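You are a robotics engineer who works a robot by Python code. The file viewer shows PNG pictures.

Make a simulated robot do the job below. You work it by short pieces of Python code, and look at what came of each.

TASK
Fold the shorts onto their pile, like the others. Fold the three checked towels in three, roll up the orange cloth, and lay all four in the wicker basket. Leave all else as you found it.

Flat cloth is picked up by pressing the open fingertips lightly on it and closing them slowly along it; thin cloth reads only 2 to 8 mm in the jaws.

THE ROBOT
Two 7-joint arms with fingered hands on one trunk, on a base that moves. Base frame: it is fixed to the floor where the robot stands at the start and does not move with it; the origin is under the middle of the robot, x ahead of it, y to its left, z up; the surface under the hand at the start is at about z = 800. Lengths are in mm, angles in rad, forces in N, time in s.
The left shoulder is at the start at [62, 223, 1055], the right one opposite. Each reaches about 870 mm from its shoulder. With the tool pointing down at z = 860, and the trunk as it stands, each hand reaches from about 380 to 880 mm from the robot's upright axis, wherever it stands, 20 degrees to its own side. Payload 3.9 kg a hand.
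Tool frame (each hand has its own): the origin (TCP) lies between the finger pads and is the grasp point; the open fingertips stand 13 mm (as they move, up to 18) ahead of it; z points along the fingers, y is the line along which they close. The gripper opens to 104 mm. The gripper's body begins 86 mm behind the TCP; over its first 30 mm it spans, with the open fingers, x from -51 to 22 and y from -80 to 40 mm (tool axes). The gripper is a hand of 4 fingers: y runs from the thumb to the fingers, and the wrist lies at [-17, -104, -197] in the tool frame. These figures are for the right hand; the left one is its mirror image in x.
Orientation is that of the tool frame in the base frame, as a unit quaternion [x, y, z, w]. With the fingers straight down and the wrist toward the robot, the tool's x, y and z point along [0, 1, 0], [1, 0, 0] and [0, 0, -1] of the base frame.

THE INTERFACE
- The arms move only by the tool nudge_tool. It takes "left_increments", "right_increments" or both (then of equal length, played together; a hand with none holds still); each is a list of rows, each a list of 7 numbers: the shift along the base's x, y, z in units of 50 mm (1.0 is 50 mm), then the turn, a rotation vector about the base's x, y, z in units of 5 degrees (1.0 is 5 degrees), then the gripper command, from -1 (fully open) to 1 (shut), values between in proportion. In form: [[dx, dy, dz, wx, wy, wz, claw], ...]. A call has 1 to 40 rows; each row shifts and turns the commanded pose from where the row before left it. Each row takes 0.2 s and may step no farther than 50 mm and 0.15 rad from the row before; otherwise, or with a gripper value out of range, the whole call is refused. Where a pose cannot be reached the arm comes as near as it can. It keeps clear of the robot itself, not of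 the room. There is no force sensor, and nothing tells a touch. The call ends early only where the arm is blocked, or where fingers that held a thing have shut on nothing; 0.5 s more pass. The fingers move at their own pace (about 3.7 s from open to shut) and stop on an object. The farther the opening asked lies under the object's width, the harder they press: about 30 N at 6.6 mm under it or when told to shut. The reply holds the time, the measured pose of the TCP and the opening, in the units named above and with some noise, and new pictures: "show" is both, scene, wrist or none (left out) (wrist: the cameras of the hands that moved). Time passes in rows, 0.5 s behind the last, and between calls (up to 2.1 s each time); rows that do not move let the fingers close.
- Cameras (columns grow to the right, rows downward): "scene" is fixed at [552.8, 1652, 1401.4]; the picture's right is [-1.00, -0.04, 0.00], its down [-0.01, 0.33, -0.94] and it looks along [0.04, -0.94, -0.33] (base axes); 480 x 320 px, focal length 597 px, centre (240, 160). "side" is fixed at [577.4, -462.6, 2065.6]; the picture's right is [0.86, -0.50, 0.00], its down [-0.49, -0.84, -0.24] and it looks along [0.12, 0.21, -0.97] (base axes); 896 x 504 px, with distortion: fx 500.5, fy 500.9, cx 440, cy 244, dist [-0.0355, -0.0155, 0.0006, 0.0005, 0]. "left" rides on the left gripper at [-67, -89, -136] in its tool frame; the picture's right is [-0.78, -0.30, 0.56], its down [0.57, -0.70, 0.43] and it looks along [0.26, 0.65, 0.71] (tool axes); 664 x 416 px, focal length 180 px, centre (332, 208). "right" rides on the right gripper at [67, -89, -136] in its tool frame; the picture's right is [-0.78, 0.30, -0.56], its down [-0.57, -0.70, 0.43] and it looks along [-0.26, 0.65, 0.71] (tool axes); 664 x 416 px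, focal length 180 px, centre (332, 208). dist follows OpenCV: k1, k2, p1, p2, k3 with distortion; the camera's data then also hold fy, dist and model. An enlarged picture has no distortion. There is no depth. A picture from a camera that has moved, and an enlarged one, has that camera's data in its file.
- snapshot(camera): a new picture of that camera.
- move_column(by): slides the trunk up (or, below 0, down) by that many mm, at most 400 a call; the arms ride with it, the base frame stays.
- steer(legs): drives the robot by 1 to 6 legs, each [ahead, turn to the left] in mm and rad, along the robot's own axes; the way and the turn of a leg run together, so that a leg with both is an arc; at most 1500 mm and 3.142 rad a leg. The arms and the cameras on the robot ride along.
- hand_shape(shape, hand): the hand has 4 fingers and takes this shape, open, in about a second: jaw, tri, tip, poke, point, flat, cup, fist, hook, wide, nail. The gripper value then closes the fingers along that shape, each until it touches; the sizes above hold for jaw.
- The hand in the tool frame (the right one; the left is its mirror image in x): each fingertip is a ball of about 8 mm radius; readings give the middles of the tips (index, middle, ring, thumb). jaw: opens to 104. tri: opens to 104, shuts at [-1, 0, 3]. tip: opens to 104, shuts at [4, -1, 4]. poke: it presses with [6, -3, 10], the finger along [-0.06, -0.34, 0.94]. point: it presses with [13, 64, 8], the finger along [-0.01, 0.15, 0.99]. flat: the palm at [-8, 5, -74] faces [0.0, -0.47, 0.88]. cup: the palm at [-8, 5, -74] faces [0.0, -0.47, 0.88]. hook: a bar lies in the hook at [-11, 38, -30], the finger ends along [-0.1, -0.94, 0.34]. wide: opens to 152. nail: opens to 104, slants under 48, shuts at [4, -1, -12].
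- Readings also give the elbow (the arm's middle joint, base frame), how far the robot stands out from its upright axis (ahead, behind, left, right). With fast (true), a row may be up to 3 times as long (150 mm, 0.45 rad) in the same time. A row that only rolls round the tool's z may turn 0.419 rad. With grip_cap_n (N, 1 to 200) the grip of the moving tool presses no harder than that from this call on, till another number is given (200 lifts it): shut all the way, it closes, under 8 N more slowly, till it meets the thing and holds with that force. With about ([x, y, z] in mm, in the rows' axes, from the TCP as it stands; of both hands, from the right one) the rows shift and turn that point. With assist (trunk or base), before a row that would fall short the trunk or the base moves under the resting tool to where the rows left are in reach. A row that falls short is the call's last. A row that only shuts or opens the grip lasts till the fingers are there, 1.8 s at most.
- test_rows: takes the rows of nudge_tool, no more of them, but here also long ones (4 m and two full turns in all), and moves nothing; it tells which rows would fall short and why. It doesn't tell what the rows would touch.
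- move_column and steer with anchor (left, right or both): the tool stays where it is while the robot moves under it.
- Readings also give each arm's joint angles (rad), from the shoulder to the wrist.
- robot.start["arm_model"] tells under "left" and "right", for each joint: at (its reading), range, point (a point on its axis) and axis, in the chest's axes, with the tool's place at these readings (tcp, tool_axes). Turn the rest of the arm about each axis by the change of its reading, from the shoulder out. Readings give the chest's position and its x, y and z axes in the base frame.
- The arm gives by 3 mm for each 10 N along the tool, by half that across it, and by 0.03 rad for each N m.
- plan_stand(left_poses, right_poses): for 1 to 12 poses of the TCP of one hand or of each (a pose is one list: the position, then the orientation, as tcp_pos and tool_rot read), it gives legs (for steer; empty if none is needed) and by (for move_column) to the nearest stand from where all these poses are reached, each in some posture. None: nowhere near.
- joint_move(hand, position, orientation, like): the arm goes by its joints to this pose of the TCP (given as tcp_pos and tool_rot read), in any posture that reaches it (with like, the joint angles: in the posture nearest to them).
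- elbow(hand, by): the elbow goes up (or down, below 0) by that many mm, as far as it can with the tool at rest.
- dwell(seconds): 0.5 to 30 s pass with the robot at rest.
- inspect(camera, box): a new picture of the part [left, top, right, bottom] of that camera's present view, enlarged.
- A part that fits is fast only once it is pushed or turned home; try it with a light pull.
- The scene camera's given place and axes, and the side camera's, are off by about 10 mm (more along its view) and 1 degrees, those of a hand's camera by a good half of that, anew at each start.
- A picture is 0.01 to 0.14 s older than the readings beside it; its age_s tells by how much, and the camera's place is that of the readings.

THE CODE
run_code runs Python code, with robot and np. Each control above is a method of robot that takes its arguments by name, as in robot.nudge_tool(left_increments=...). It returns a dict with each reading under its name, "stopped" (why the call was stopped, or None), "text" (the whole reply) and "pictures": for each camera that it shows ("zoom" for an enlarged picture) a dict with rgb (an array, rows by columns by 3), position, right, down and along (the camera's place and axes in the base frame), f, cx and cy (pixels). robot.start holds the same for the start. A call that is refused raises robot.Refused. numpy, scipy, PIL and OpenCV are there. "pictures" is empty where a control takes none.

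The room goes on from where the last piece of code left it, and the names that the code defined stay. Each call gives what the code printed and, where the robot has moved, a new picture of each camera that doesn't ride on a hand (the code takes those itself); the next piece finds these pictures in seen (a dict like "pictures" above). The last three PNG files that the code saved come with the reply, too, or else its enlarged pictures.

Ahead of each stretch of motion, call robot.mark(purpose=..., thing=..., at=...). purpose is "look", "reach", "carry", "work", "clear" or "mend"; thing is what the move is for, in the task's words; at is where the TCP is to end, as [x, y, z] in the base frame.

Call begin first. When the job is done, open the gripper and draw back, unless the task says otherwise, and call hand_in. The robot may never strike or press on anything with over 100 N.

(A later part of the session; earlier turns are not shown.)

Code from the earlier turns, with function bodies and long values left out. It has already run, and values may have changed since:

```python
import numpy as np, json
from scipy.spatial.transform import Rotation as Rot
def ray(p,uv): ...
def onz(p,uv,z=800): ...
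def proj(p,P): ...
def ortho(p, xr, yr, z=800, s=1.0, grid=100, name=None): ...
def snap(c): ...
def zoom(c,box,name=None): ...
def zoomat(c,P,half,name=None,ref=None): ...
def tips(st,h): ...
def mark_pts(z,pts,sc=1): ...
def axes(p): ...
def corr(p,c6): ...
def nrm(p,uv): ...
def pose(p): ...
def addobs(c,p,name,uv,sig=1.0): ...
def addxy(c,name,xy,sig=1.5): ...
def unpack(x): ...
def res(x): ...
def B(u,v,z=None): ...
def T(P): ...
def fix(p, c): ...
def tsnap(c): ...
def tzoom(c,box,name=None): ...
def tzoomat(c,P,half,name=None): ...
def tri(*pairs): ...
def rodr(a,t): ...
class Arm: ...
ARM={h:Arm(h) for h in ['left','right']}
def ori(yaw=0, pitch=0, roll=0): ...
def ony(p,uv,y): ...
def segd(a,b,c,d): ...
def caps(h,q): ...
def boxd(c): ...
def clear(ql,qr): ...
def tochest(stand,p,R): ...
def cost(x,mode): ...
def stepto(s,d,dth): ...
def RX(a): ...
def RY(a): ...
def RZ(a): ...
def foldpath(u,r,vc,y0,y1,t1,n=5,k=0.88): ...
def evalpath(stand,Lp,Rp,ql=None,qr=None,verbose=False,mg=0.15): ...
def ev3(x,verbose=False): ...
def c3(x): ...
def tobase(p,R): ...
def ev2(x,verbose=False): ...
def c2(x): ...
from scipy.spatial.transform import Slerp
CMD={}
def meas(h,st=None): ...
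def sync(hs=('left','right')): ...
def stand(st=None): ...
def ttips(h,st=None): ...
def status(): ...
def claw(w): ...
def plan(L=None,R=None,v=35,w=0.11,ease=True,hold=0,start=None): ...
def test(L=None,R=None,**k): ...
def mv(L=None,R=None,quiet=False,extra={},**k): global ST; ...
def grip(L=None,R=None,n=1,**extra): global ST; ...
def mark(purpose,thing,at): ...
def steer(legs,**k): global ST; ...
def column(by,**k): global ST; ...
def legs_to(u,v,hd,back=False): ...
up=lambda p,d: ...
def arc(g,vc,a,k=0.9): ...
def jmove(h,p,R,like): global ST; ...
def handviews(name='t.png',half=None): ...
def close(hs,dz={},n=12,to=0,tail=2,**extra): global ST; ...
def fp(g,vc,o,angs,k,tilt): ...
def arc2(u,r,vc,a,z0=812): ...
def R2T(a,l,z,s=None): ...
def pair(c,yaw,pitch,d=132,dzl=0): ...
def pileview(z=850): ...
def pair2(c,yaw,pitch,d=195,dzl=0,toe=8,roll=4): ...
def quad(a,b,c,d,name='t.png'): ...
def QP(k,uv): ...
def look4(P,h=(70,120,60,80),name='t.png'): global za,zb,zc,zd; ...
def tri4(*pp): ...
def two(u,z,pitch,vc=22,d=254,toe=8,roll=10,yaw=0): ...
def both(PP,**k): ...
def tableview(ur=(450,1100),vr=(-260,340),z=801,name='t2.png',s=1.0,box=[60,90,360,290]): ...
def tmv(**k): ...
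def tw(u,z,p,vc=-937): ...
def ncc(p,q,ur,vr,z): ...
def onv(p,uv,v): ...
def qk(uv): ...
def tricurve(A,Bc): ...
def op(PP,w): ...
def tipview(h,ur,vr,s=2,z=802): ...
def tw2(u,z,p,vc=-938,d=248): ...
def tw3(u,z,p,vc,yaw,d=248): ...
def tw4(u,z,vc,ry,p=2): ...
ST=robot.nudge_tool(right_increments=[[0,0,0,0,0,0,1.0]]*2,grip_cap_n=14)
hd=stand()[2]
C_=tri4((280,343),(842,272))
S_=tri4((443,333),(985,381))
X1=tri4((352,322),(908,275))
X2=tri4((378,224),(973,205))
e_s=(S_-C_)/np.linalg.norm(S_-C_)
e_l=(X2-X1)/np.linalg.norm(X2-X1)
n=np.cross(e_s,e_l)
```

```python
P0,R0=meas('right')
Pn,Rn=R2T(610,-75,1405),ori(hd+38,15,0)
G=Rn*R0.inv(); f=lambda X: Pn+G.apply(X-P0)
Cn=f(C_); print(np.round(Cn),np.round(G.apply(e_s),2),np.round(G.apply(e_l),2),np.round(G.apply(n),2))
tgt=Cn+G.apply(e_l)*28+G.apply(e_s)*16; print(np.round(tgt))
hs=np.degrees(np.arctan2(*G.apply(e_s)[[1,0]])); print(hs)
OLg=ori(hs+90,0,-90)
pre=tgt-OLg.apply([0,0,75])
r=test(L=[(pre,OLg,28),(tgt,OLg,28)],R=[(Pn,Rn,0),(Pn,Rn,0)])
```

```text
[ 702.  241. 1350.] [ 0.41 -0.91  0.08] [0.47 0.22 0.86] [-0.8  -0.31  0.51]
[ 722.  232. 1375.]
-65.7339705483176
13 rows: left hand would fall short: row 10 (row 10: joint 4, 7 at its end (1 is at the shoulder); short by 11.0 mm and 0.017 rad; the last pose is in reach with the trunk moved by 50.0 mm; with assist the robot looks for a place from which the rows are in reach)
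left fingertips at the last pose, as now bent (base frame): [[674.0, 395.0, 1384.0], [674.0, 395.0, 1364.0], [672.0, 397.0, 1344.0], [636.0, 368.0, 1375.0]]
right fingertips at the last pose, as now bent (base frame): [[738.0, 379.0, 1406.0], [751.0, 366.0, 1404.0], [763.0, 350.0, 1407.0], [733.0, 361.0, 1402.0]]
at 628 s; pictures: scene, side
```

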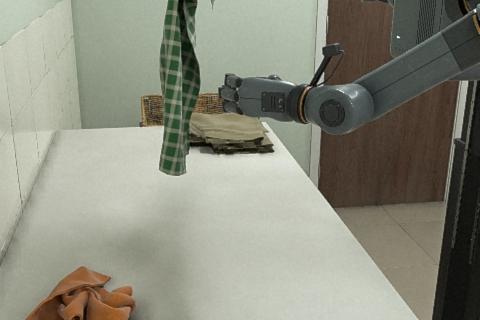

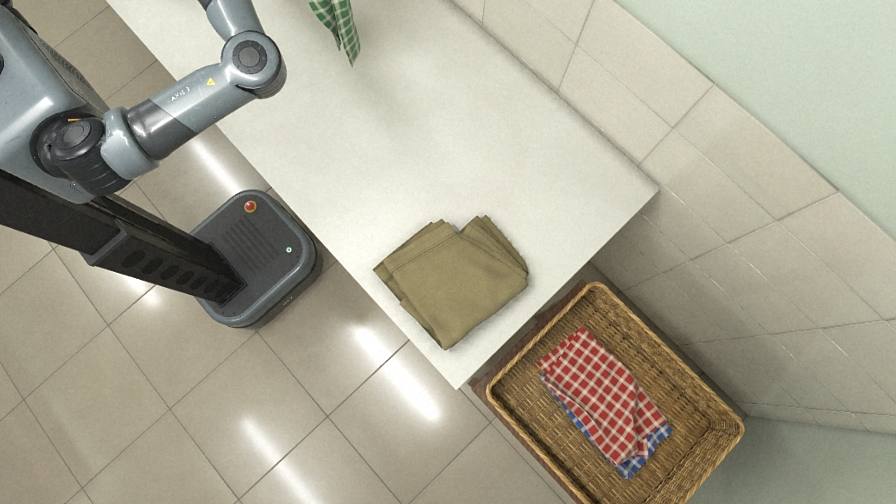

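```python
ql=np.array(ST['left_joint angles']); qr=np.array(ST['right_joint angles']); s_=stand()
res=[]
for a_,l_,z_ in ((640,-40,1300),(680,-20,1300),(700,20,1300),(660,20,1340)):
  for y_ in (-10,5,20):
    for p_ in (-5,-20):
        Pn,Rn=R2T(a_,l_,z_),ori(hd+y_,p_,-5)
        G=Rn*R0.inv(); Cn=Pn+G.apply(C_-P0); es,el=G.apply(e_s),G.apply(e_l)
        tgt=Cn+es*28+el*16
        hh=np.degrees(np.arctan2(el[1],el[0])); up_=np.degrees(np.arcsin(el[2]))
        OLg=ori(hh,90+max(0,up_-18),0)
        q2,e2=ARM['right'].ik(*tochest(s_,Pn,Rn),qr)
        q0_,e0=ARM['left'].ik(*tochest(s_,tgt-OLg.apply([0,0,55]),OLg),ql)
        q1,e1=ARM['left'].ik(*tochest(s_,tgt,OLg),q0_)
        print((a_,l_,z_),y_,p_,'tgt',np.round(tgt),'h %.0f up %.0f'%(hh,up_),'err %.0f %.0f %.0f'%(e2,e0,e1),np.round(clear(q1,q2)),np.round(q1,1))
```

```text
(640, -40, 1300) -10 -5 tgt [ 784.  301. 1272.] h -14 up 40 err 0 0 0 [ 19. 181.] [ 0.9  0.8 -1.3  1.9  1.5  1.5 -1. ]
(640, -40, 1300) -10 -20 tgt [ 778.  302. 1287.] h -13 up 25 err 0 0 0 [ 19. 153.] [ 0.7  0.9 -1.   2.2  1.8  1.2 -1.2]
(640, -40, 1300) 5 -5 tgt [ 766.  287. 1272.] h 1 up 40 err 0 0 0 [ 19. 154.] [ 0.8  0.7 -1.3  1.9  1.5  1.6 -1.4]
(640, -40, 1300) 5 -20 tgt [ 761.  287. 1287.] h 2 up 25 err 0 12 13 [25. 16.] [-0.1 -0.4 -0.2  2.1  2.6 -0.3 -3. ]
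(640, -40, 1300) 20 -5 tgt [ 753.  270. 1272.] h 16 up 40 err 0 0 0 [ 19. 154.] [ 1.   0.6 -1.4  1.9  1.6  1.8 -1.7]
(640, -40, 1300) 20 -20 tgt [ 748.  268. 1287.] h 17 up 25 err 0 62 59 [39. -3.] [-0.2 -0.4 -0.3  2.2  2.4 -0.2 -3. ]
(680, -20, 1300) -10 -5 tgt [ 823.  322. 1272.] h -14 up 40 err 0 0 0 [ 19. 180.] [ 1.   0.8 -1.4  1.8  1.6  1.5 -0.9]
(680, -20, 1300) -10 -20 tgt [ 818.  322. 1287.] h -13 up 25 err 0 1 0 [ 19. 167.] [ 0.8  0.9 -1.1  2.1  1.8  1.2 -1.1]
(680, -20, 1300) 5 -5 tgt [ 806.  308. 1272.] h 1 up 40 err 0 0 0 [ 19. 171.] [ 0.8  0.7 -1.2  1.8  1.5  1.5 -1.3]
(680, -20, 1300) 5 -20 tgt [ 801.  307. 1287.] h 2 up 25 err 0 0 0 [ 19. 152.] [ 0.8  0.7 -1.   2.1  1.8  1.3 -1.5]
(680, -20, 1300) 20 -5 tgt [ 793.  290. 1272.] h 16 up 40 err 0 0 0 [ 19. 152.] [ 0.8  0.5 -1.2  1.8  1.5  1.6 -1.6]
(680, -20, 1300) 20 -20 tgt [ 788.  288. 1287.] h 17 up 25 err 0 0 0 [ 19. 146.] [ 0.9  0.6 -1.2  2.   1.8  1.6 -1.8]
(700, 20, 1300) -10 -5 tgt [ 843.  362. 1272.] h -14 up 40 err 0 0 0 [ 19. 162.] [ 1.   0.9 -1.4  1.7  1.6  1.6 -0.8]
(700, 20, 1300) -10 -20 tgt [ 838.  363. 1287.] h -13 up 25 err 7 0 0 [ 18. 135.] [ 0.9  1.  -1.2  2.   1.9  1.2 -1. ]
(700, 20, 1300) 5 -5 tgt [ 826.  348. 1272.] h 1 up 40 err 0 0 0 [ 19. 164.] [ 0.9  0.8 -1.2  1.8  1.6  1.5 -1.2]
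(700, 20, 1300) 5 -20 tgt [ 820.  348. 1287.] h 2 up 25 err 3 0 0 [ 18. 132.] [ 0.8  0.9 -1.1  2.1  1.9  1.4 -1.4]
(700, 20, 1300) 20 -5 tgt [ 812.  330. 1272.] h 16 up 40 err 0 0 0 [ 19. 160.] [ 0.8  0.6 -1.1  1.8  1.5  1.6 -1.5]
(700, 20, 1300) 20 -20 tgt [ 807.  329. 1287.] h 17 up 25 err 2 153 157 [ 72. 133.] [-1.1  2.5  1.1  2.3  2.7  1.7 -1.1]
(660, 20, 1340) -10 -5 tgt [ 803.  361. 1312.] h -14 up 40 err 0 0 0 [ 20. 172.] [ 0.9  1.  -1.2  2.   1.6  1.4 -0.9]
(660, 20, 1340) -10 -20 tgt [ 798.  362. 1327.] h -13 up 25 err 1 0 0 [ 19. 149.] [ 0.5  0.9 -0.7  2.2  1.8  0.9 -1.2]
(660, 20, 1340) 5 -5 tgt [ 786.  348. 1312.] h 1 up 40 err 0 0 0 [ 19. 174.] [ 0.8  0.9 -1.1  2.   1.6  1.5 -1.3]
(660, 20, 1340) 5 -20 tgt [ 780.  347. 1327.] h 2 up 25 err 0 0 0 [19. 17.] [-0.  -0.3 -0.1  2.2  2.5 -0.2 -2.8]
(660, 20, 1340) 20 -5 tgt [ 772.  330. 1312.] h 16 up 40 err 0 0 0 [ 19. 156.] [ 0.8  0.7 -1.1  2.   1.5  1.6 -1.6]
(660, 20, 1340) 20 -20 tgt [ 767.  328. 1327.] h 17 up 25 err 0 41 38 [31.  6.] [-0.1 -0.4 -0.2  2.2  2.4 -0.1 -3. ]
at 628 s; pictures: none, as the robot has not moved
```

```python
Pn,Rn=R2T(672,-25,1300),ori(hd-6,-18,-5)
G=Rn*R0.inv(); Cn=Pn+G.apply(C_-P0); es,el=G.apply(e_s),G.apply(e_l)
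tgt=Cn+es*28+el*16; hh=np.degrees(np.arctan2(el[1],el[0])); print(np.round(tgt),hh,np.round(el,2),np.round(es,2))
for nm,OLg in (('a',ori(hh,98,0)),('b',ori(hh-10,95,-10))):
    pre=tgt-OLg.apply([0,0,65])
    mid=(CMD['left'][0]+pre)/2+[0,20,0]
    Om=Slerp([0,1],Rot.concatenate([CMD['left'][1],OLg]))(0.5)
    test(L=[(mid,Om,28),(pre,OLg,28),(tgt,OLg,28),((790,350,1350),ori(hd-8,60,-10),28),((765,380,1398),ori(hd-4,22,-25),28)],
         R=[((CMD['right'][0]+Pn)/2,ori(hd+8,-4,-28),0),(Pn,Rn,0),(Pn,Rn,0),((790,170,1260),ori(hd,0,30),0),((765,130,1190),ori(hd,0,85),0)])
```

```text
[ 806.  314. 1285.] -9.454586778552008 [ 0.88 -0.15  0.45] [-0.23 -0.93  0.28]
37 rows: left hand would fall short: row 26, 27, 28, 29, 30, 31, 32, 33, 34, 35, 36 (row 26: joint 5 at its end (1 is at the shoulder); short by 4.0 mm and 0.035 rad; another posture of the arm reaches the last pose; with assist the robot looks for a place from which the rows are in reach)
left fingertips at the last pose, as now bent (base frame): [[685.0, 532.0, 1407.0], [686.0, 550.0, 1399.0], [685.0, 570.0, 1394.0], [642.0, 534.0, 1387.0]]
right fingertips at the last pose, as now bent (base frame): [[730.0, 301.0, 1198.0], [728.0, 300.0, 1179.0], [726.0, 293.0, 1160.0], [714.0, 295.0, 1190.0]]
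35 rows: every row is in reach
left fingertips at the last pose, as now bent (base frame): [[685.0, 532.0, 1407.0], [686.0, 551.0, 1399.0], [685.0, 570.0, 1394.0], [642.0, 534.0, 1387.0]]
right fingertips at the last pose, as now bent (base frame): [[730.0, 301.0, 1197.0], [728.0, 300.0, 1178.0], [726.0, 294.0, 1160.0], [714.0, 296.0, 1190.0]]
at 628 s; pictures: scene, side
```

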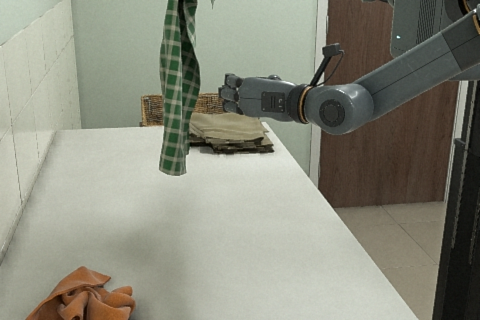

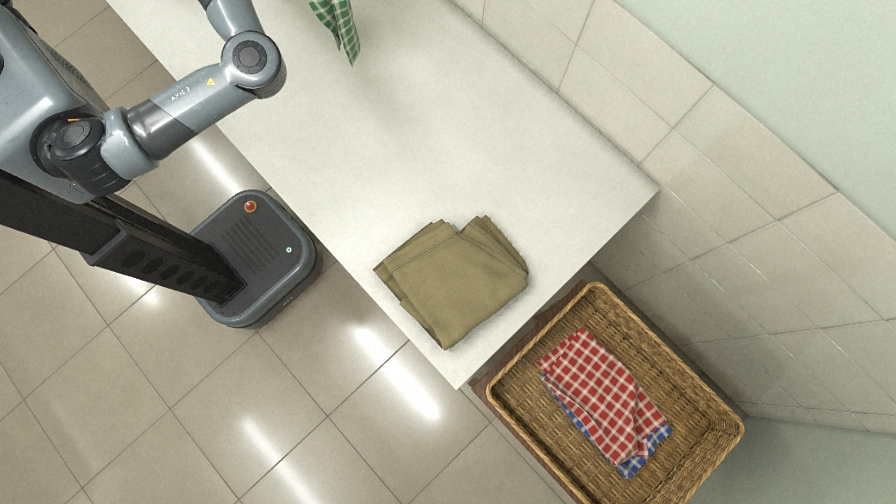

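```python
OLg=ori(hh-10,95,-10); pre=tgt-OLg.apply([0,0,75])
mark('reach','green checked towel',tgt)
mid=(CMD['left'][0]+pre)/2+[0,20,0]
Om=Slerp([0,1],Rot.concatenate([CMD['left'][1],OLg]))(0.5)
ok=tmv(L=[(mid,Om,30),(pre,OLg,30)],R=[((CMD['right'][0]+Pn)/2,ori(hd+8,-4,-28),0),(Pn,Rn,0)],w=0.13,hold=1)
look4(tgt,(110,110,100,130))
```

```text
17 rows: every row is in reach
left fingertips at the last pose, as now bent (base frame): [[645.0, 495.0, 1302.0], [650.0, 514.0, 1302.0], [653.0, 534.0, 1302.0], [650.0, 503.0, 1255.0]]
right fingertips at the last pose, as now bent (base frame): [[795.0, 435.0, 1293.0], [795.0, 415.0, 1294.0], [796.0, 397.0, 1301.0], [780.0, 425.0, 1300.0]]
t 632.2 stand [ 186.5  260.6    0.7 1326.2] stopped None
left [ 741.   349.8 1278.3] err [ 0.4 -0.7 -0.3] rot err 0.3 w 30.0 q [ 1.07  1.3  -1.51  2.31  1.77  1.32 -0.75] tipz [1301.3 1301.7 1302.3 1253.8]
right [ 858.3  242.  1301. ] err [-0.2 -1.4  1. ] rot err 0.2 w 2.2 q [ 1.51  0.26 -0.58  1.    0.75 -1.94  0.78] tipz [1293.9 1294.3 1301.5 1300.1]
at 633 s; pictures: scene, side, t.png
```

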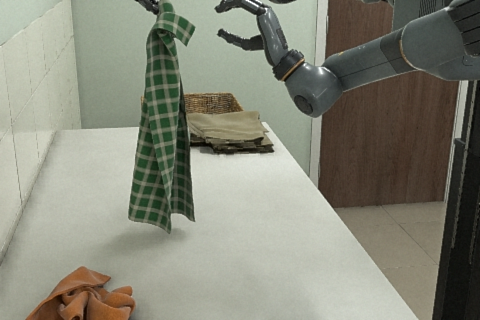

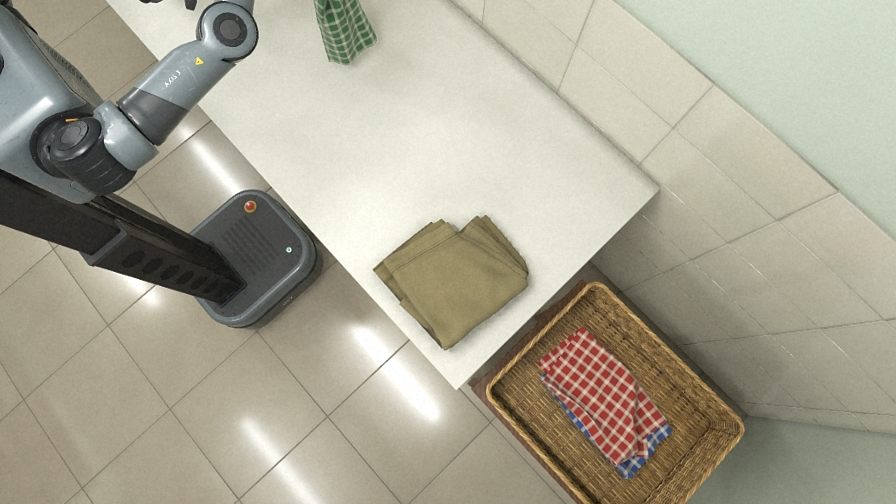

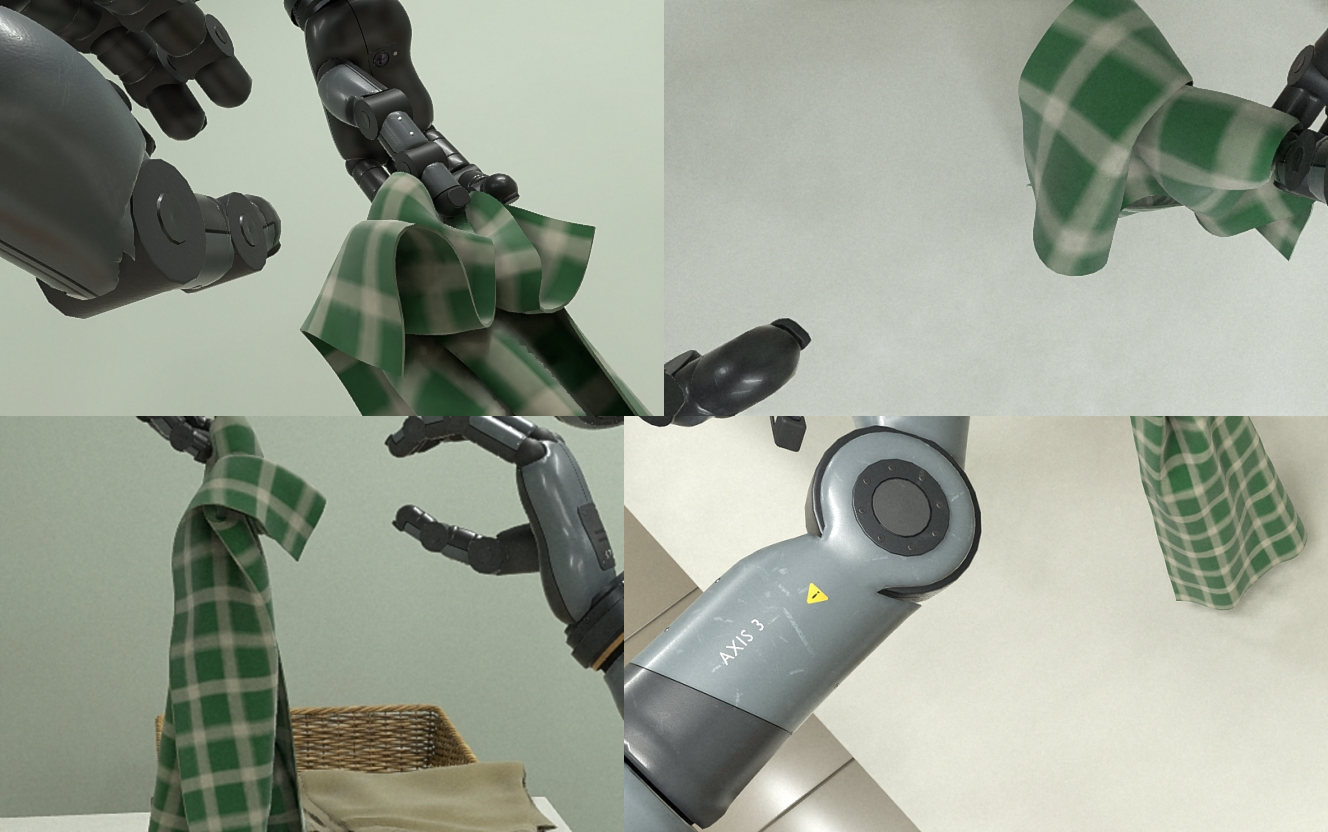

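```python
look4((815,305,1260),(55,70,35,130))
```

```text
at 633 s; pictures: t.png
```

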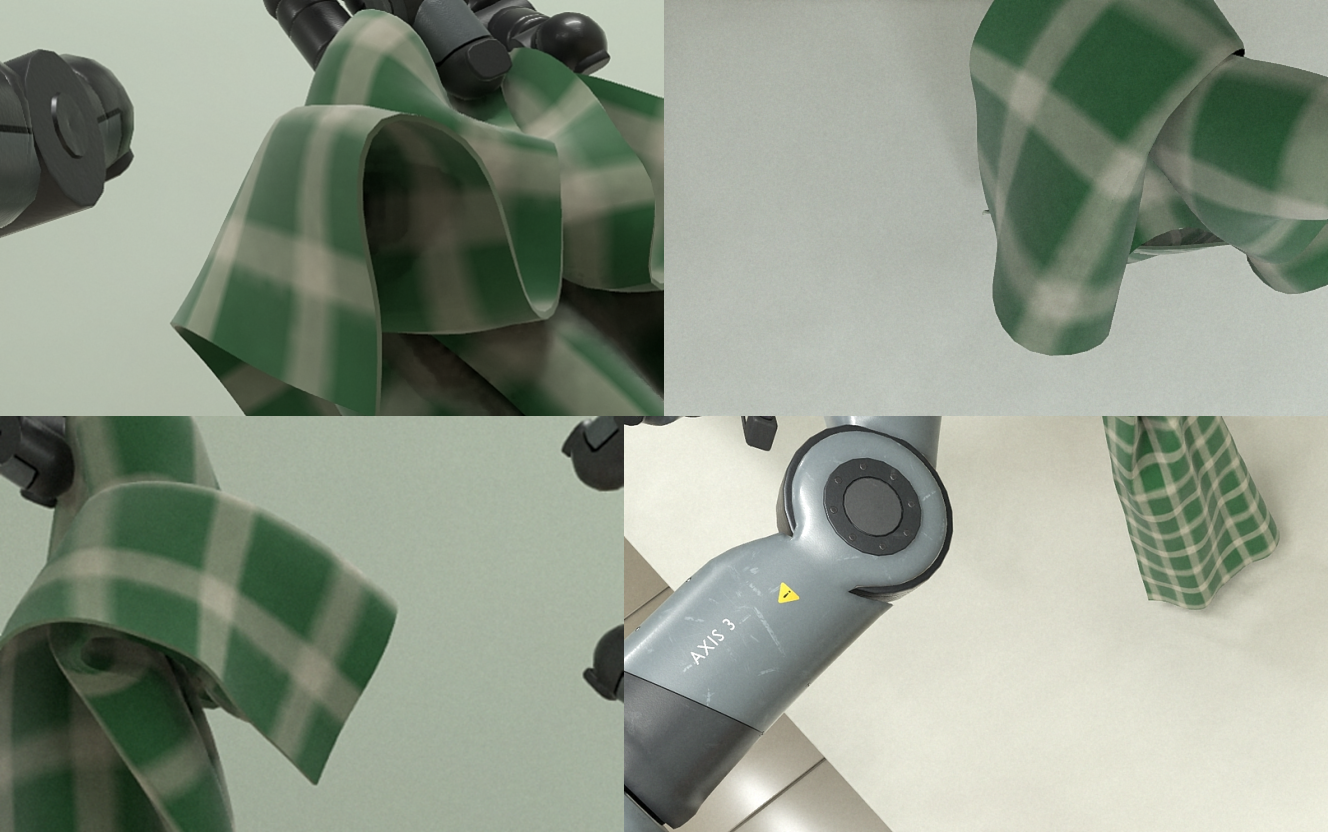

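```python
a1=tri4((385,118),(397,610),(1060,353))
k1=tri4((313,270),(312,675)); k2=tri4((232,245),(222,603),(1020,100))
k3=tri4((316,122),(352,600),(1058,300))
ed=tricurve([(378,412),(377,320),(366,240),(362,170)],[(317,784),(345,725),(375,665),(397,612)])
el=(k2-k1)/np.linalg.norm(k2-k1); es=(ed[2]-ed[0])/np.linalg.norm(ed[2]-ed[0]); print(np.round(el,2),np.round(es,2),np.round(np.cross(el,-es),2))
print('other leg'); tri4((552,312),(1130,262))
```

```text
[ 796.2  287.7 1265.1] [5.9, 3.2, 6.2]
[ 816.3  312.7 1251.7] [0.5, 0.5]
[ 835.9  318.1 1268. ] [4.1, 0.4, 4.1]
[ 805.7  295.9 1270.3] [7.7, 4.9, 7.7]
(378, 412) [ 815.  312. 1228.] [0.0, 0.0] [319. 781.]
(377, 320) [ 809.  307. 1239.] [0.0, 0.0] [344. 726.]
(366, 240) [ 803.  305. 1250.] [0.0, 0.0] [369. 676.]
(362, 170) [ 798.  301. 1259.] [0.0, 0.0] [390. 630.]
[0.75 0.21 0.63] [-0.47 -0.28  0.83] [-0.35  0.92  0.11]
other leg
[ 817.5  272.9 1235.4] [3.6, 3.6]
at 633 s; pictures: none, as the robot has not moved
```

```python
def frame(z,y):
    z=np.array(z,float); z/=np.linalg.norm(z); y=np.array(y,float); y-=z*(y@z); y/=np.linalg.norm(y); return Rot.from_matrix(np.stack([np.cross(y,z),y,z],1))
tgt=np.array([813,304,1264.])
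for hz,uz in ((0,22),(-10,20)):
    zz=RZ(hz).apply([np.cos(np.radians(uz)),0,np.sin(np.radians(uz))])
    OLg=frame(zz,(-0.25,0.8,0.55)); pre=tgt-OLg.apply([0,0,42])
    test(L=[(pre,OLg,24),(tgt,OLg,24),((790,350,1350),ori(hd+15,40,-35),24),((765,380,1398),ori(hd-4,22,-25),24)],
         R=[(Pn,Rn,0),(Pn,Rn,0),((800,150,1280),ori(hd,0,30),0),((765,130,1190),ori(hd,0,85),0)])
```

```text
32 rows: left hand would fall short: row 20, 21, 22, 23, 24, 25, 26, 27, 28, 29, 30, 31 (row 20: joint 5 at its end (1 is at the shoulder); short by 8.0 mm and 0.105 rad; another posture of the arm reaches the last pose; with assist the robot looks for a place from which the rows are in reach)
left fingertips at the last pose, as now bent (base frame): [[685.0, 532.0, 1407.0], [685.0, 551.0, 1399.0], [684.0, 570.0, 1394.0], [642.0, 534.0, 1387.0]]
right fingertips at the last pose, as now bent (base frame): [[730.0, 301.0, 1198.0], [727.0, 300.0, 1179.0], [726.0, 293.0, 1161.0], [714.0, 295.0, 1190.0]]
30 rows: left hand would fall short: row 18, 19, 20, 21, 22, 23, 24, 25, 26, 27, 28, 29 (row 18: joint 5 at its end (1 is at the shoulder); short by 9.0 mm and 0.105 rad; another posture of the arm reaches the last pose; with assist the robot looks for a place from which the rows are in reach)
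left fingertips at the last pose, as now bent (base frame): [[685.0, 532.0, 1407.0], [686.0, 551.0, 1399.0], [685.0, 570.0, 1394.0], [642.0, 534.0, 1387.0]]
right fingertips at the last pose, as now bent (base frame): [[730.0, 301.0, 1199.0], [727.0, 300.0, 1180.0], [726.0, 294.0, 1161.0], [714.0, 295.0, 1191.0]]
at 633 s; pictures: scene, side
```

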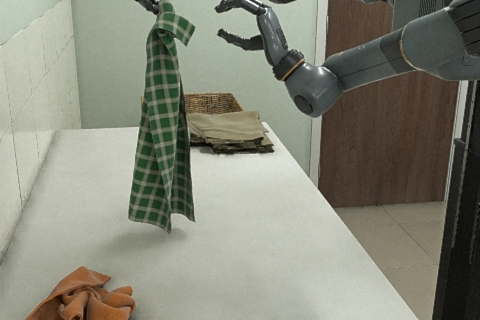

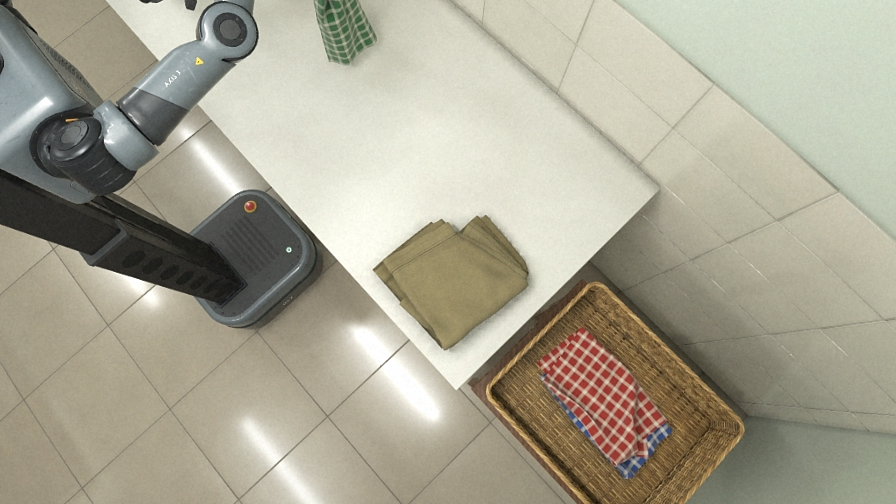

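```python
zz=RZ(-6).apply([np.cos(np.radians(21)),0,np.sin(np.radians(21))])
OLg=frame(zz,(-0.25,0.8,0.55)); pre=tgt-OLg.apply([0,0,42])
ok=tmv(L=[(pre,OLg,24),(tgt,OLg,24)],v=16,w=0.12)
print(np.round(ttips('left')))
look4(tgt,(70,80,35,130))
```

```text
12 rows: every row is in reach
left fingertips at the last pose, as now bent (base frame): [[721.0, 486.0, 1286.0], [725.0, 500.0, 1271.0], [726.0, 513.0, 1256.0], [737.0, 457.0, 1251.0]]
t 635.8 stand [ 186.4  260.1    0.7 1326.3] stopped None
left [ 813.5  303.4 1264.1] err [ 0.5 -0.6  0.1] rot err 0.3 w 22.1 q [ 0.76  0.43 -1.04  1.75  1.72  1.66 -0.57] tipz [1283.9 1269.7 1254.  1252.4]
right [ 857.8  241.8 1300.5] err [-0.8 -1.6  0.5] rot err 0.2 w 2.2 q [ 1.51  0.26 -0.58  1.01  0.75 -1.94  0.78] tipz [1293.4 1293.8 1301.  1299.6]
[[ 811.  313. 1284.]
 [ 818.  325. 1270.]
 [ 822.  337. 1254.]
 [ 819.  287. 1252.]]
at 636 s; pictures: scene, side, t.png
```

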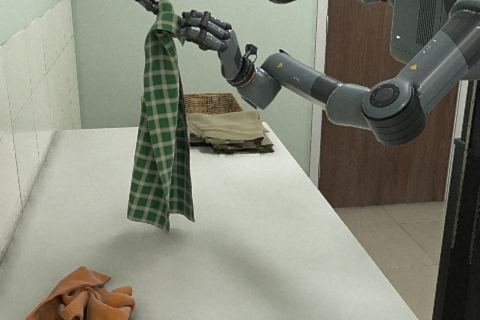

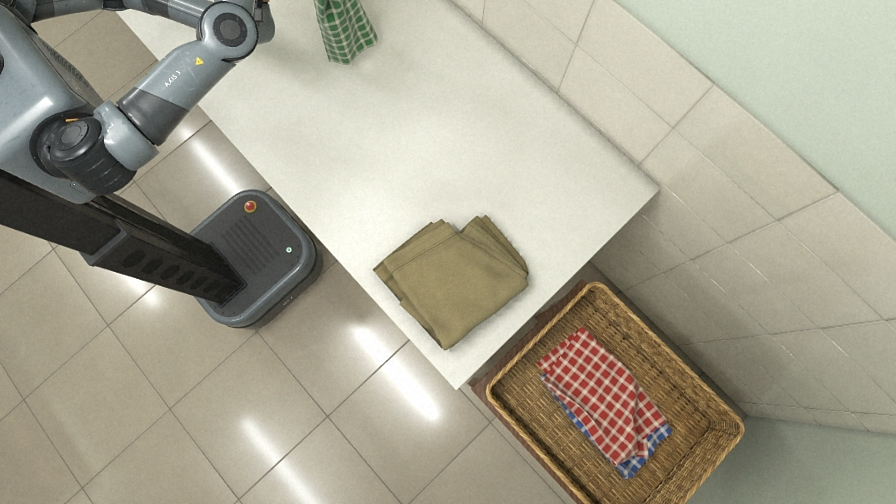

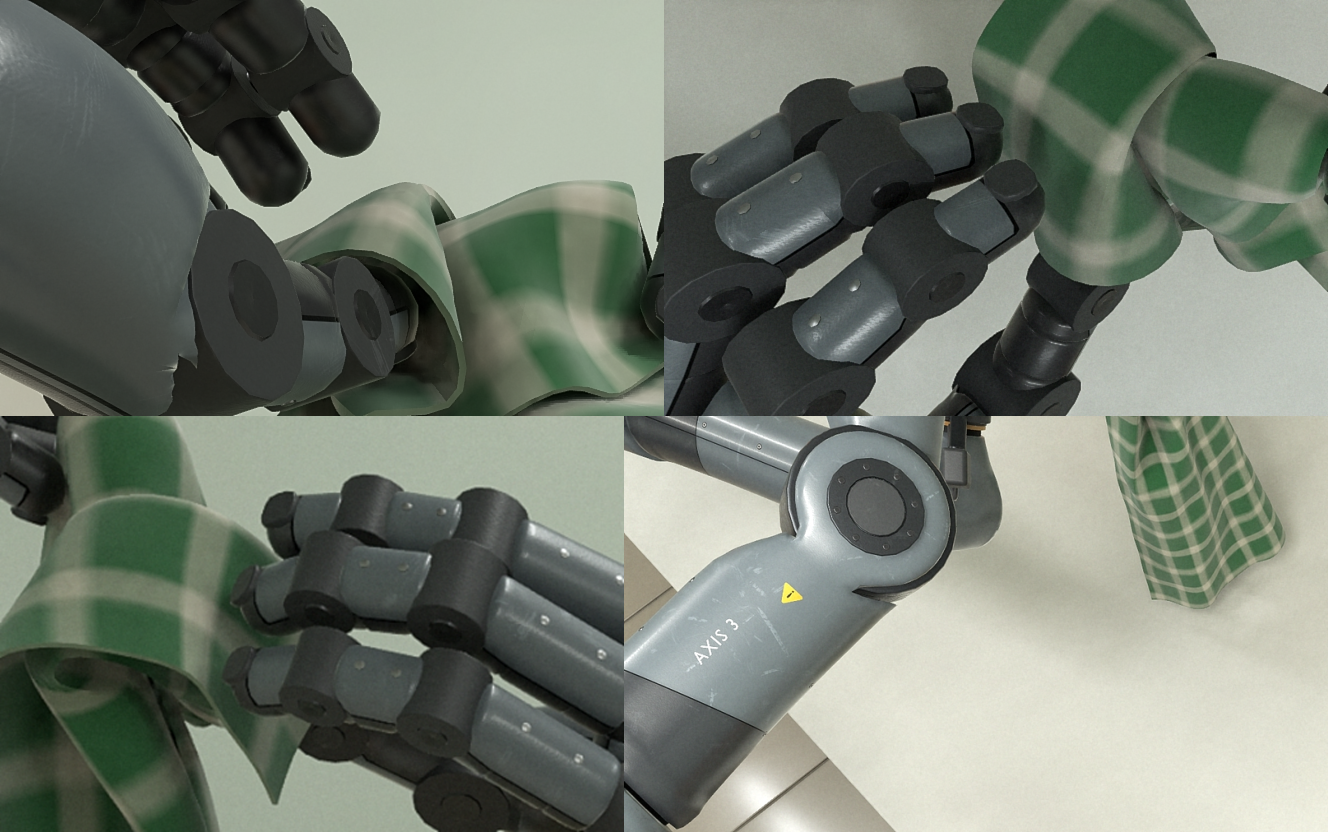

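```python
close(['left'],{'left':OLg.apply([6,-3,3])},n=4,tail=1); print(ST['left_fingertips'])
Lend=((765,350,1398),ori(hd-4,22,-25),0)
Rmid=[((845,190,1310),ori(hd-4,-8,5),30),((800,130,1270),ori(hd,0,40),30),((765,120,1170),ori(hd,0,85),30)]
for nm,mids in (('A',[((812,325,1275),ori(25,20,-75)),((790,345,1330),ori(0,20,-55))]),
                ('B',[((812,325,1275),ori(-15,85,-15)),((790,345,1340),ori(-10,55,-15))]),
                ('C',[((812,335,1275),ori(0,45,-50)),((790,350,1330),ori(-15,30,-45))]),
                ('D',[((812,335,1275),ori(30,0,-95)),((790,350,1320),ori(-10,0,-75))])):
    print(nm,end=' '); r=test(L=[(*m,0) for m in mids]+[Lend],R=Rmid,w=0.13)
look4(tgt,(70,80,35,130))
```

```text
t 639.2 stand [ 186.3  260.5    0.7 1326.3] stopped None
left [ 818.3  304.4 1259.1] err [ 0.  -0.6  0.1] rot err 0.3 w 1.1 q [ 0.76  0.42 -1.04  1.72  1.72  1.65 -0.55] tipz [1268.9 1254.1 1238.5 1258. ]
right [ 857.8  242.  1300.6] err [-0.7 -1.4  0.6] rot err 0.2 w 2.2 q [ 1.51  0.26 -0.58  1.01  0.75 -1.94  0.78] tipz [1293.5 1293.9 1301.1 1299.7]
[[-6.8, 6.8, 2.3], [11.0, 3.2, 2.9], [30.1, 1.7, 0.2], [-1.3, -3.5, 0.1]]
A 22 rows: left hand would fall short: row 18, 19, 20, 21, 22 (row 18: joint 3, 5 at its end (1 is at the shoulder); short by 7.0 mm and 0.052 rad; another posture of the arm reaches the last pose; with assist the robot looks for a place from which the rows are in reach)
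left fingertips at the last pose, as now bent (base frame): [[677.0, 503.0, 1402.0], [674.0, 519.0, 1393.0], [671.0, 537.0, 1387.0], [667.0, 508.0, 1398.0]]
right fingertips at the last pose, as now bent (base frame): [[732.0, 291.0, 1178.0], [729.0, 290.0, 1159.0], [728.0, 284.0, 1141.0], [716.0, 286.0, 1171.0]]
B 21 rows: left hand would fall short: row 13, 14, 15, 16, 17, 18, 19, 20, 21 (row 13: joint 5 at its end (1 is at the shoulder); short by 6.0 mm and 0.035 rad; another posture of the arm reaches the last pose; with assist the robot looks for a place from which the rows are in reach)
left fingertips at the last pose, as now bent (base frame): [[677.0, 503.0, 1402.0], [673.0, 519.0, 1393.0], [671.0, 536.0, 1387.0], [667.0, 508.0, 1397.0]]
right fingertips at the last pose, as now bent (base frame): [[732.0, 291.0, 1178.0], [729.0, 290.0, 1159.0], [728.0, 284.0, 1141.0], [716.0, 286.0, 1170.0]]
C 23 rows: left hand would fall short: row 20, 21, 22, 23 (row 20: joint 3, 5 at its end (1 is at the shoulder); short by 9.0 mm and 0.07 rad; another posture of the arm reaches the last pose; with assist the robot looks for a place from which the rows are in reach)
left fingertips at the last pose, as now bent (base frame): [[677.0, 503.0, 1402.0], [673.0, 519.0, 1392.0], [671.0, 536.0, 1387.0], [667.0, 508.0, 1397.0]]
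right fingertips at the last pose, as now bent (base frame): [[732.0, 291.0, 1179.0], [729.0, 290.0, 1160.0], [728.0, 284.0, 1141.0], [716.0, 285.0, 1171.0]]
D 25 rows: every row is in reach
left fingertips at the last pose, as now bent (base frame): [[677.0, 503.0, 1402.0], [674.0, 519.0, 1393.0], [671.0, 536.0, 1387.0], [667.0, 508.0, 1398.0]]
right fingertips at the last pose, as now bent (base frame): [[732.0, 291.0, 1178.0], [730.0, 290.0, 1159.0], [728.0, 284.0, 1141.0], [716.0, 286.0, 1171.0]]
at 640 s; pictures: scene, side, t.png
```

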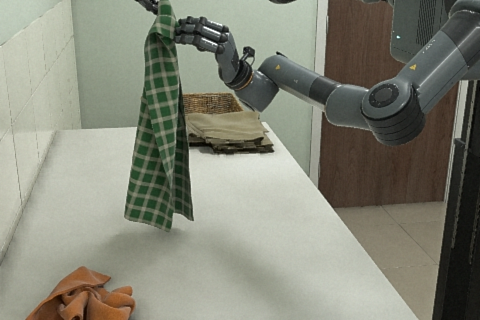

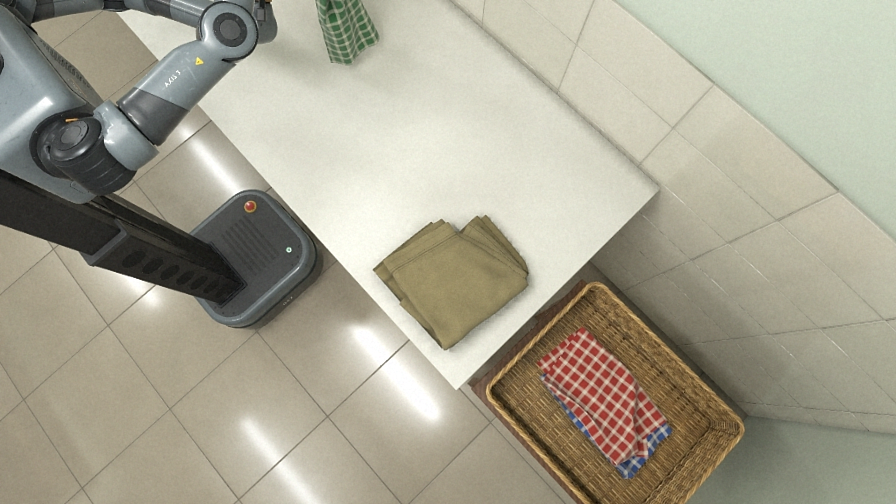

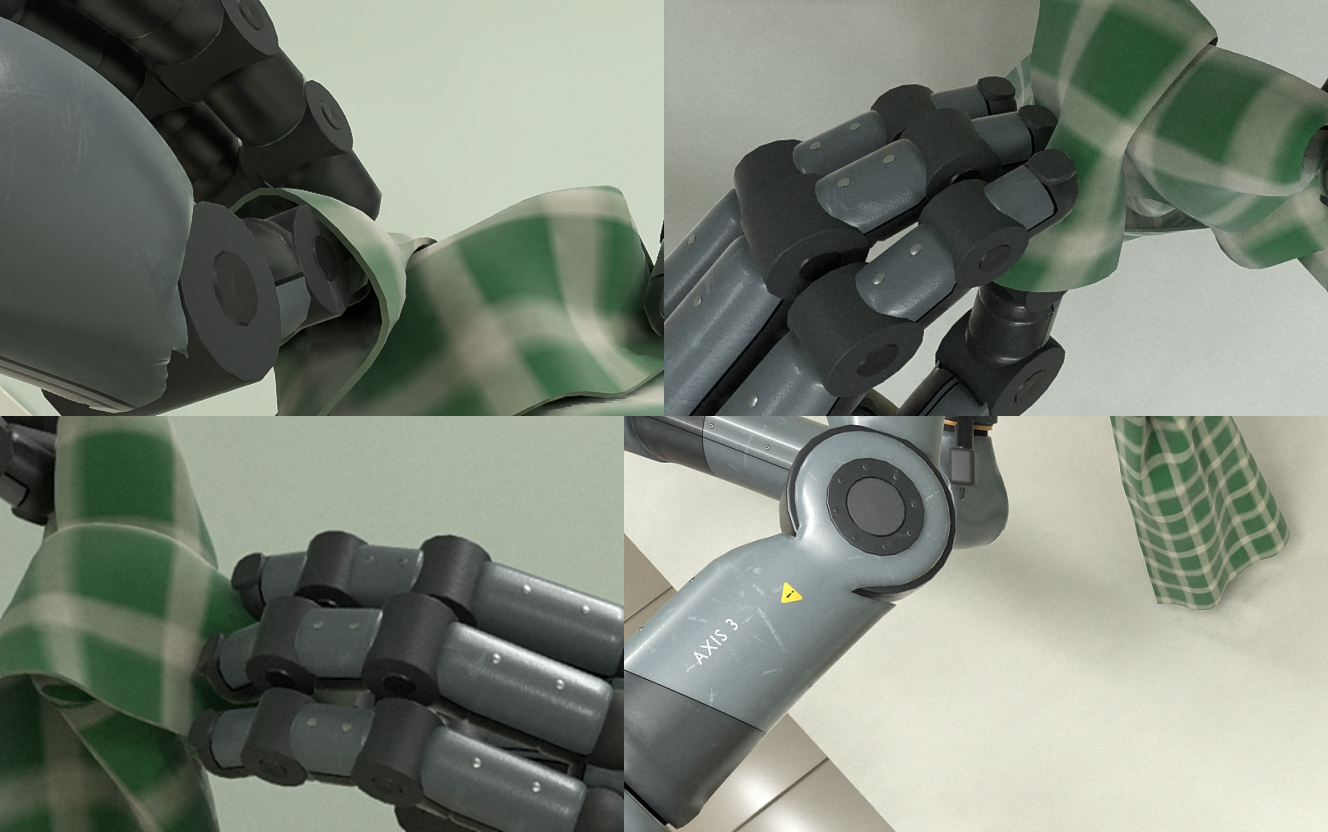

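```python
mark('work','green checked towel',(765,350,1398))
L1=[((805,335,1345),ori(30,0,-95),0)]; R1=[((845,215,1365),ori(hd-4,0,0),0)]
L2=[((785,348,1375),ori(-10,0,-75),0),((770,350,1402),ori(hd-4,22,-25),0)]
R2=[((805,135,1300),ori(hd,2,35),30),((765,130,1180),ori(hd,0,86),30)]
r=test(L=L1+L2,R=R1+R2,w=0.13)
if 'every row' in r['text']:
    mv(L=L1,R=R1,w=0.13,quiet=True); grip(R=34,n=1,grip_cap_n=200)
    tmv(L=L2,R=R2,w=0.13,hold=2)
    look4((770,300,1200),(170,130,90,130))
```

```text
25 rows: left hand would fall short: row 9, 10, 11, 12, 13, 14, 15, 16 (row 9: joint 5 at its end (1 is at the shoulder); short by 8.0 mm and 0.14 rad; another posture of the arm reaches the last pose; with assist the robot looks for a place from which the rows are in reach)
left fingertips at the last pose, as now bent (base frame): [[681.0, 504.0, 1406.0], [678.0, 520.0, 1397.0], [675.0, 537.0, 1391.0], [671.0, 509.0, 1402.0]]
right fingertips at the last pose, as now bent (base frame): [[730.0, 301.0, 1189.0], [728.0, 300.0, 1170.0], [726.0, 294.0, 1151.0], [714.0, 295.0, 1181.0]]
at 640 s; pictures: scene, side
```

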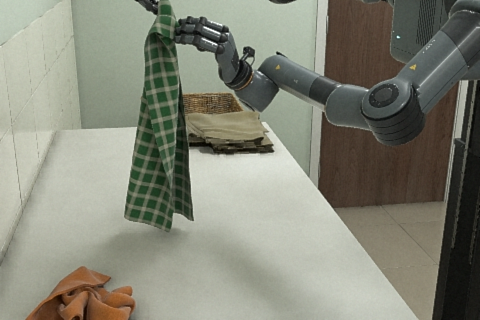

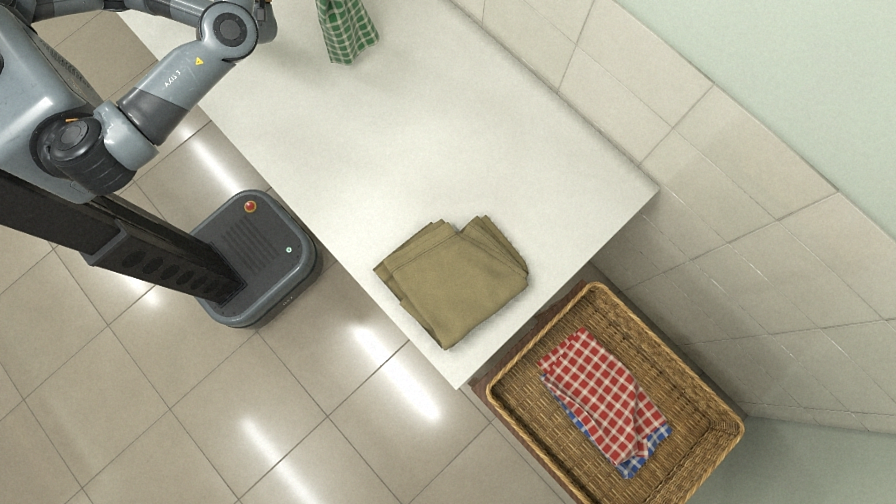

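```python
s_=stand(); ql=np.array(ST['left_joint angles'])
qe,e=ARM['left'].ik(*tochest(s_,np.array([770,350,1402.]),ori(hd-4,22,-25)),[1.15,0.96,-0.48,2.18,0.93,-1.51,1.06]); print(np.round(qe,2),e)
def fkT(h,q):
    t,Rc,_,_=ARM[h].fk(np.array(q)); G=RZ(s_[2]); return np.array([s_[0],s_[1],s_[3]])+G.apply(t),G*Rot.from_matrix(Rc)
WP=[fkT('left',ql+(qe-ql)*t) for t in (0.25,0.5,0.75,1)]
for p_,R_ in WP: print(np.round(p_),np.round(R_.as_matrix()[:,2],2),np.round(R_.as_matrix()[:,1],2))
L1=[((815,325,1300),WP[0][1],0),((805,340,1345),WP[1][1],0)]
R1=[((852,232,1330),ori(hd-5,-9,-2),0),((845,215,1365),ori(hd-4,0,0),0)]
L2=[((788,347,1378),WP[2][1],0),((770,350,1402),ori(hd-4,22,-25),0)]
r=test(L=L1+L2,R=R1+R2,w=0.13)
```

```text
[ 0.98  0.96 -0.35  2.17  0.95 -1.36  1.13] 0.051514566039214185
[ 807.  216. 1387.] [ 0.54 -0.74  0.41] [0.16 0.57 0.8 ]
[ 768.  170. 1415.] [ 0.19 -0.98 -0.06] [0.37 0.02 0.93]
[ 764.  214. 1393.] [ 0.16 -0.8  -0.58] [ 0.64 -0.37  0.68]
[ 770.  350. 1402.] [ 0.31 -0.44 -0.84] [ 0.93 -0.05  0.37]
24 rows: every row is in reach
left fingertips at the last pose, as now bent (base frame): [[682.0, 504.0, 1406.0], [678.0, 520.0, 1397.0], [676.0, 537.0, 1391.0], [672.0, 509.0, 1402.0]]
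right fingertips at the last pose, as now bent (base frame): [[730.0, 301.0, 1188.0], [728.0, 300.0, 1169.0], [726.0, 294.0, 1151.0], [714.0, 296.0, 1181.0]]
at 640 s; pictures: scene, side
```

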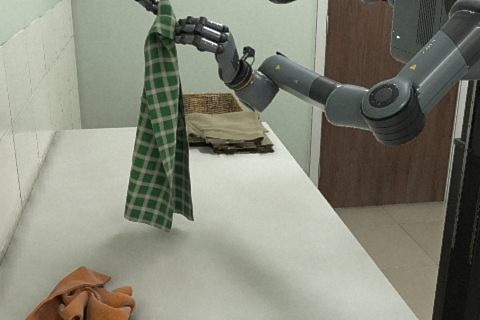

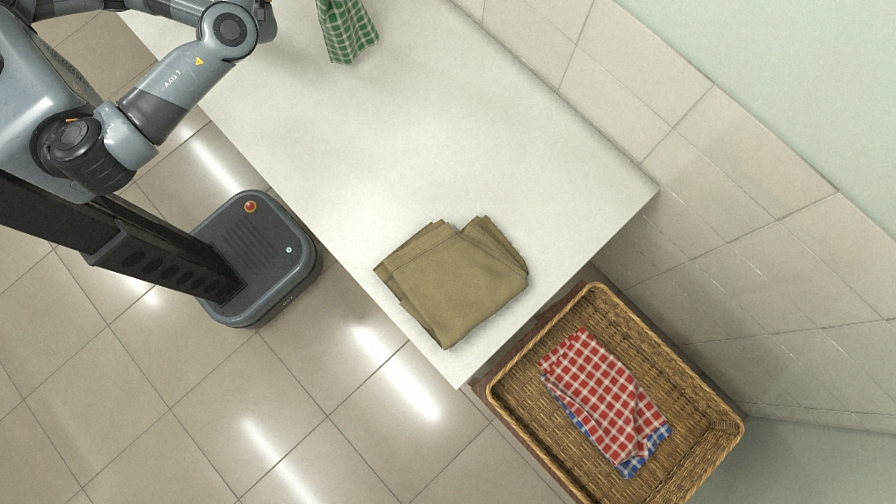

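```python
ok=mv(L=L1,R=R1,w=0.13,quiet=True)
if ok:
    grip(R=34,n=1,grip_cap_n=200)
    tmv(L=L2,R=R2,w=0.13,hold=2)
look4((770,300,1200),(170,130,90,130))
```

```text
t 644.6 stand [ 186.2  260.6    0.7 1326.1] stopped None
left [ 805.   338.9 1345.5] err [-0.  -1.1  0.5] rot err 0.5 w 0.0 q [ 1.14  1.24 -1.34  1.81  1.16  0.87  0.83] tipz [1354.8 1343.  1334.6 1343.2]
right [ 844.4  214.1 1366.6] err [-0.6 -0.9  1.6] rot err 0.3 w 33.3 q [ 1.38  0.41 -0.49  1.46  0.63 -1.94  0.85] tipz [1361.9 1363.6 1366.6 1363.8]
16 rows: every row is in reach
left fingertips at the last pose, as now bent (base frame): [[682.0, 504.0, 1405.0], [679.0, 519.0, 1396.0], [674.0, 537.0, 1391.0], [672.0, 510.0, 1401.0]]
right fingertips at the last pose, as now bent (base frame): [[740.0, 305.0, 1189.0], [741.0, 303.0, 1170.0], [742.0, 298.0, 1149.0], [691.0, 291.0, 1181.0]]
t 649.0 stand [ 186.1  260.4    0.7 1325.8] stopped None
left [ 770.1  348.8 1402.2] err [ 0.1 -1.2  0.2] rot err 0.2 w 0.0 q [ 2.76  1.38 -2.5   2.21  1.13 -0.36  1.72] tipz [1405.6 1395.2 1390.5 1402.5]
right [ 764.3  128.2 1180.8] err [-0.7 -1.8  0.8] rot err 0.1 w 31.4 q [ 0.15  0.25  0.18  2.01  1.4  -1.1   0.69] tipz [1188.9 1169.5 1150.1 1180.7]
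at 650 s; pictures: scene, side, t.png
```

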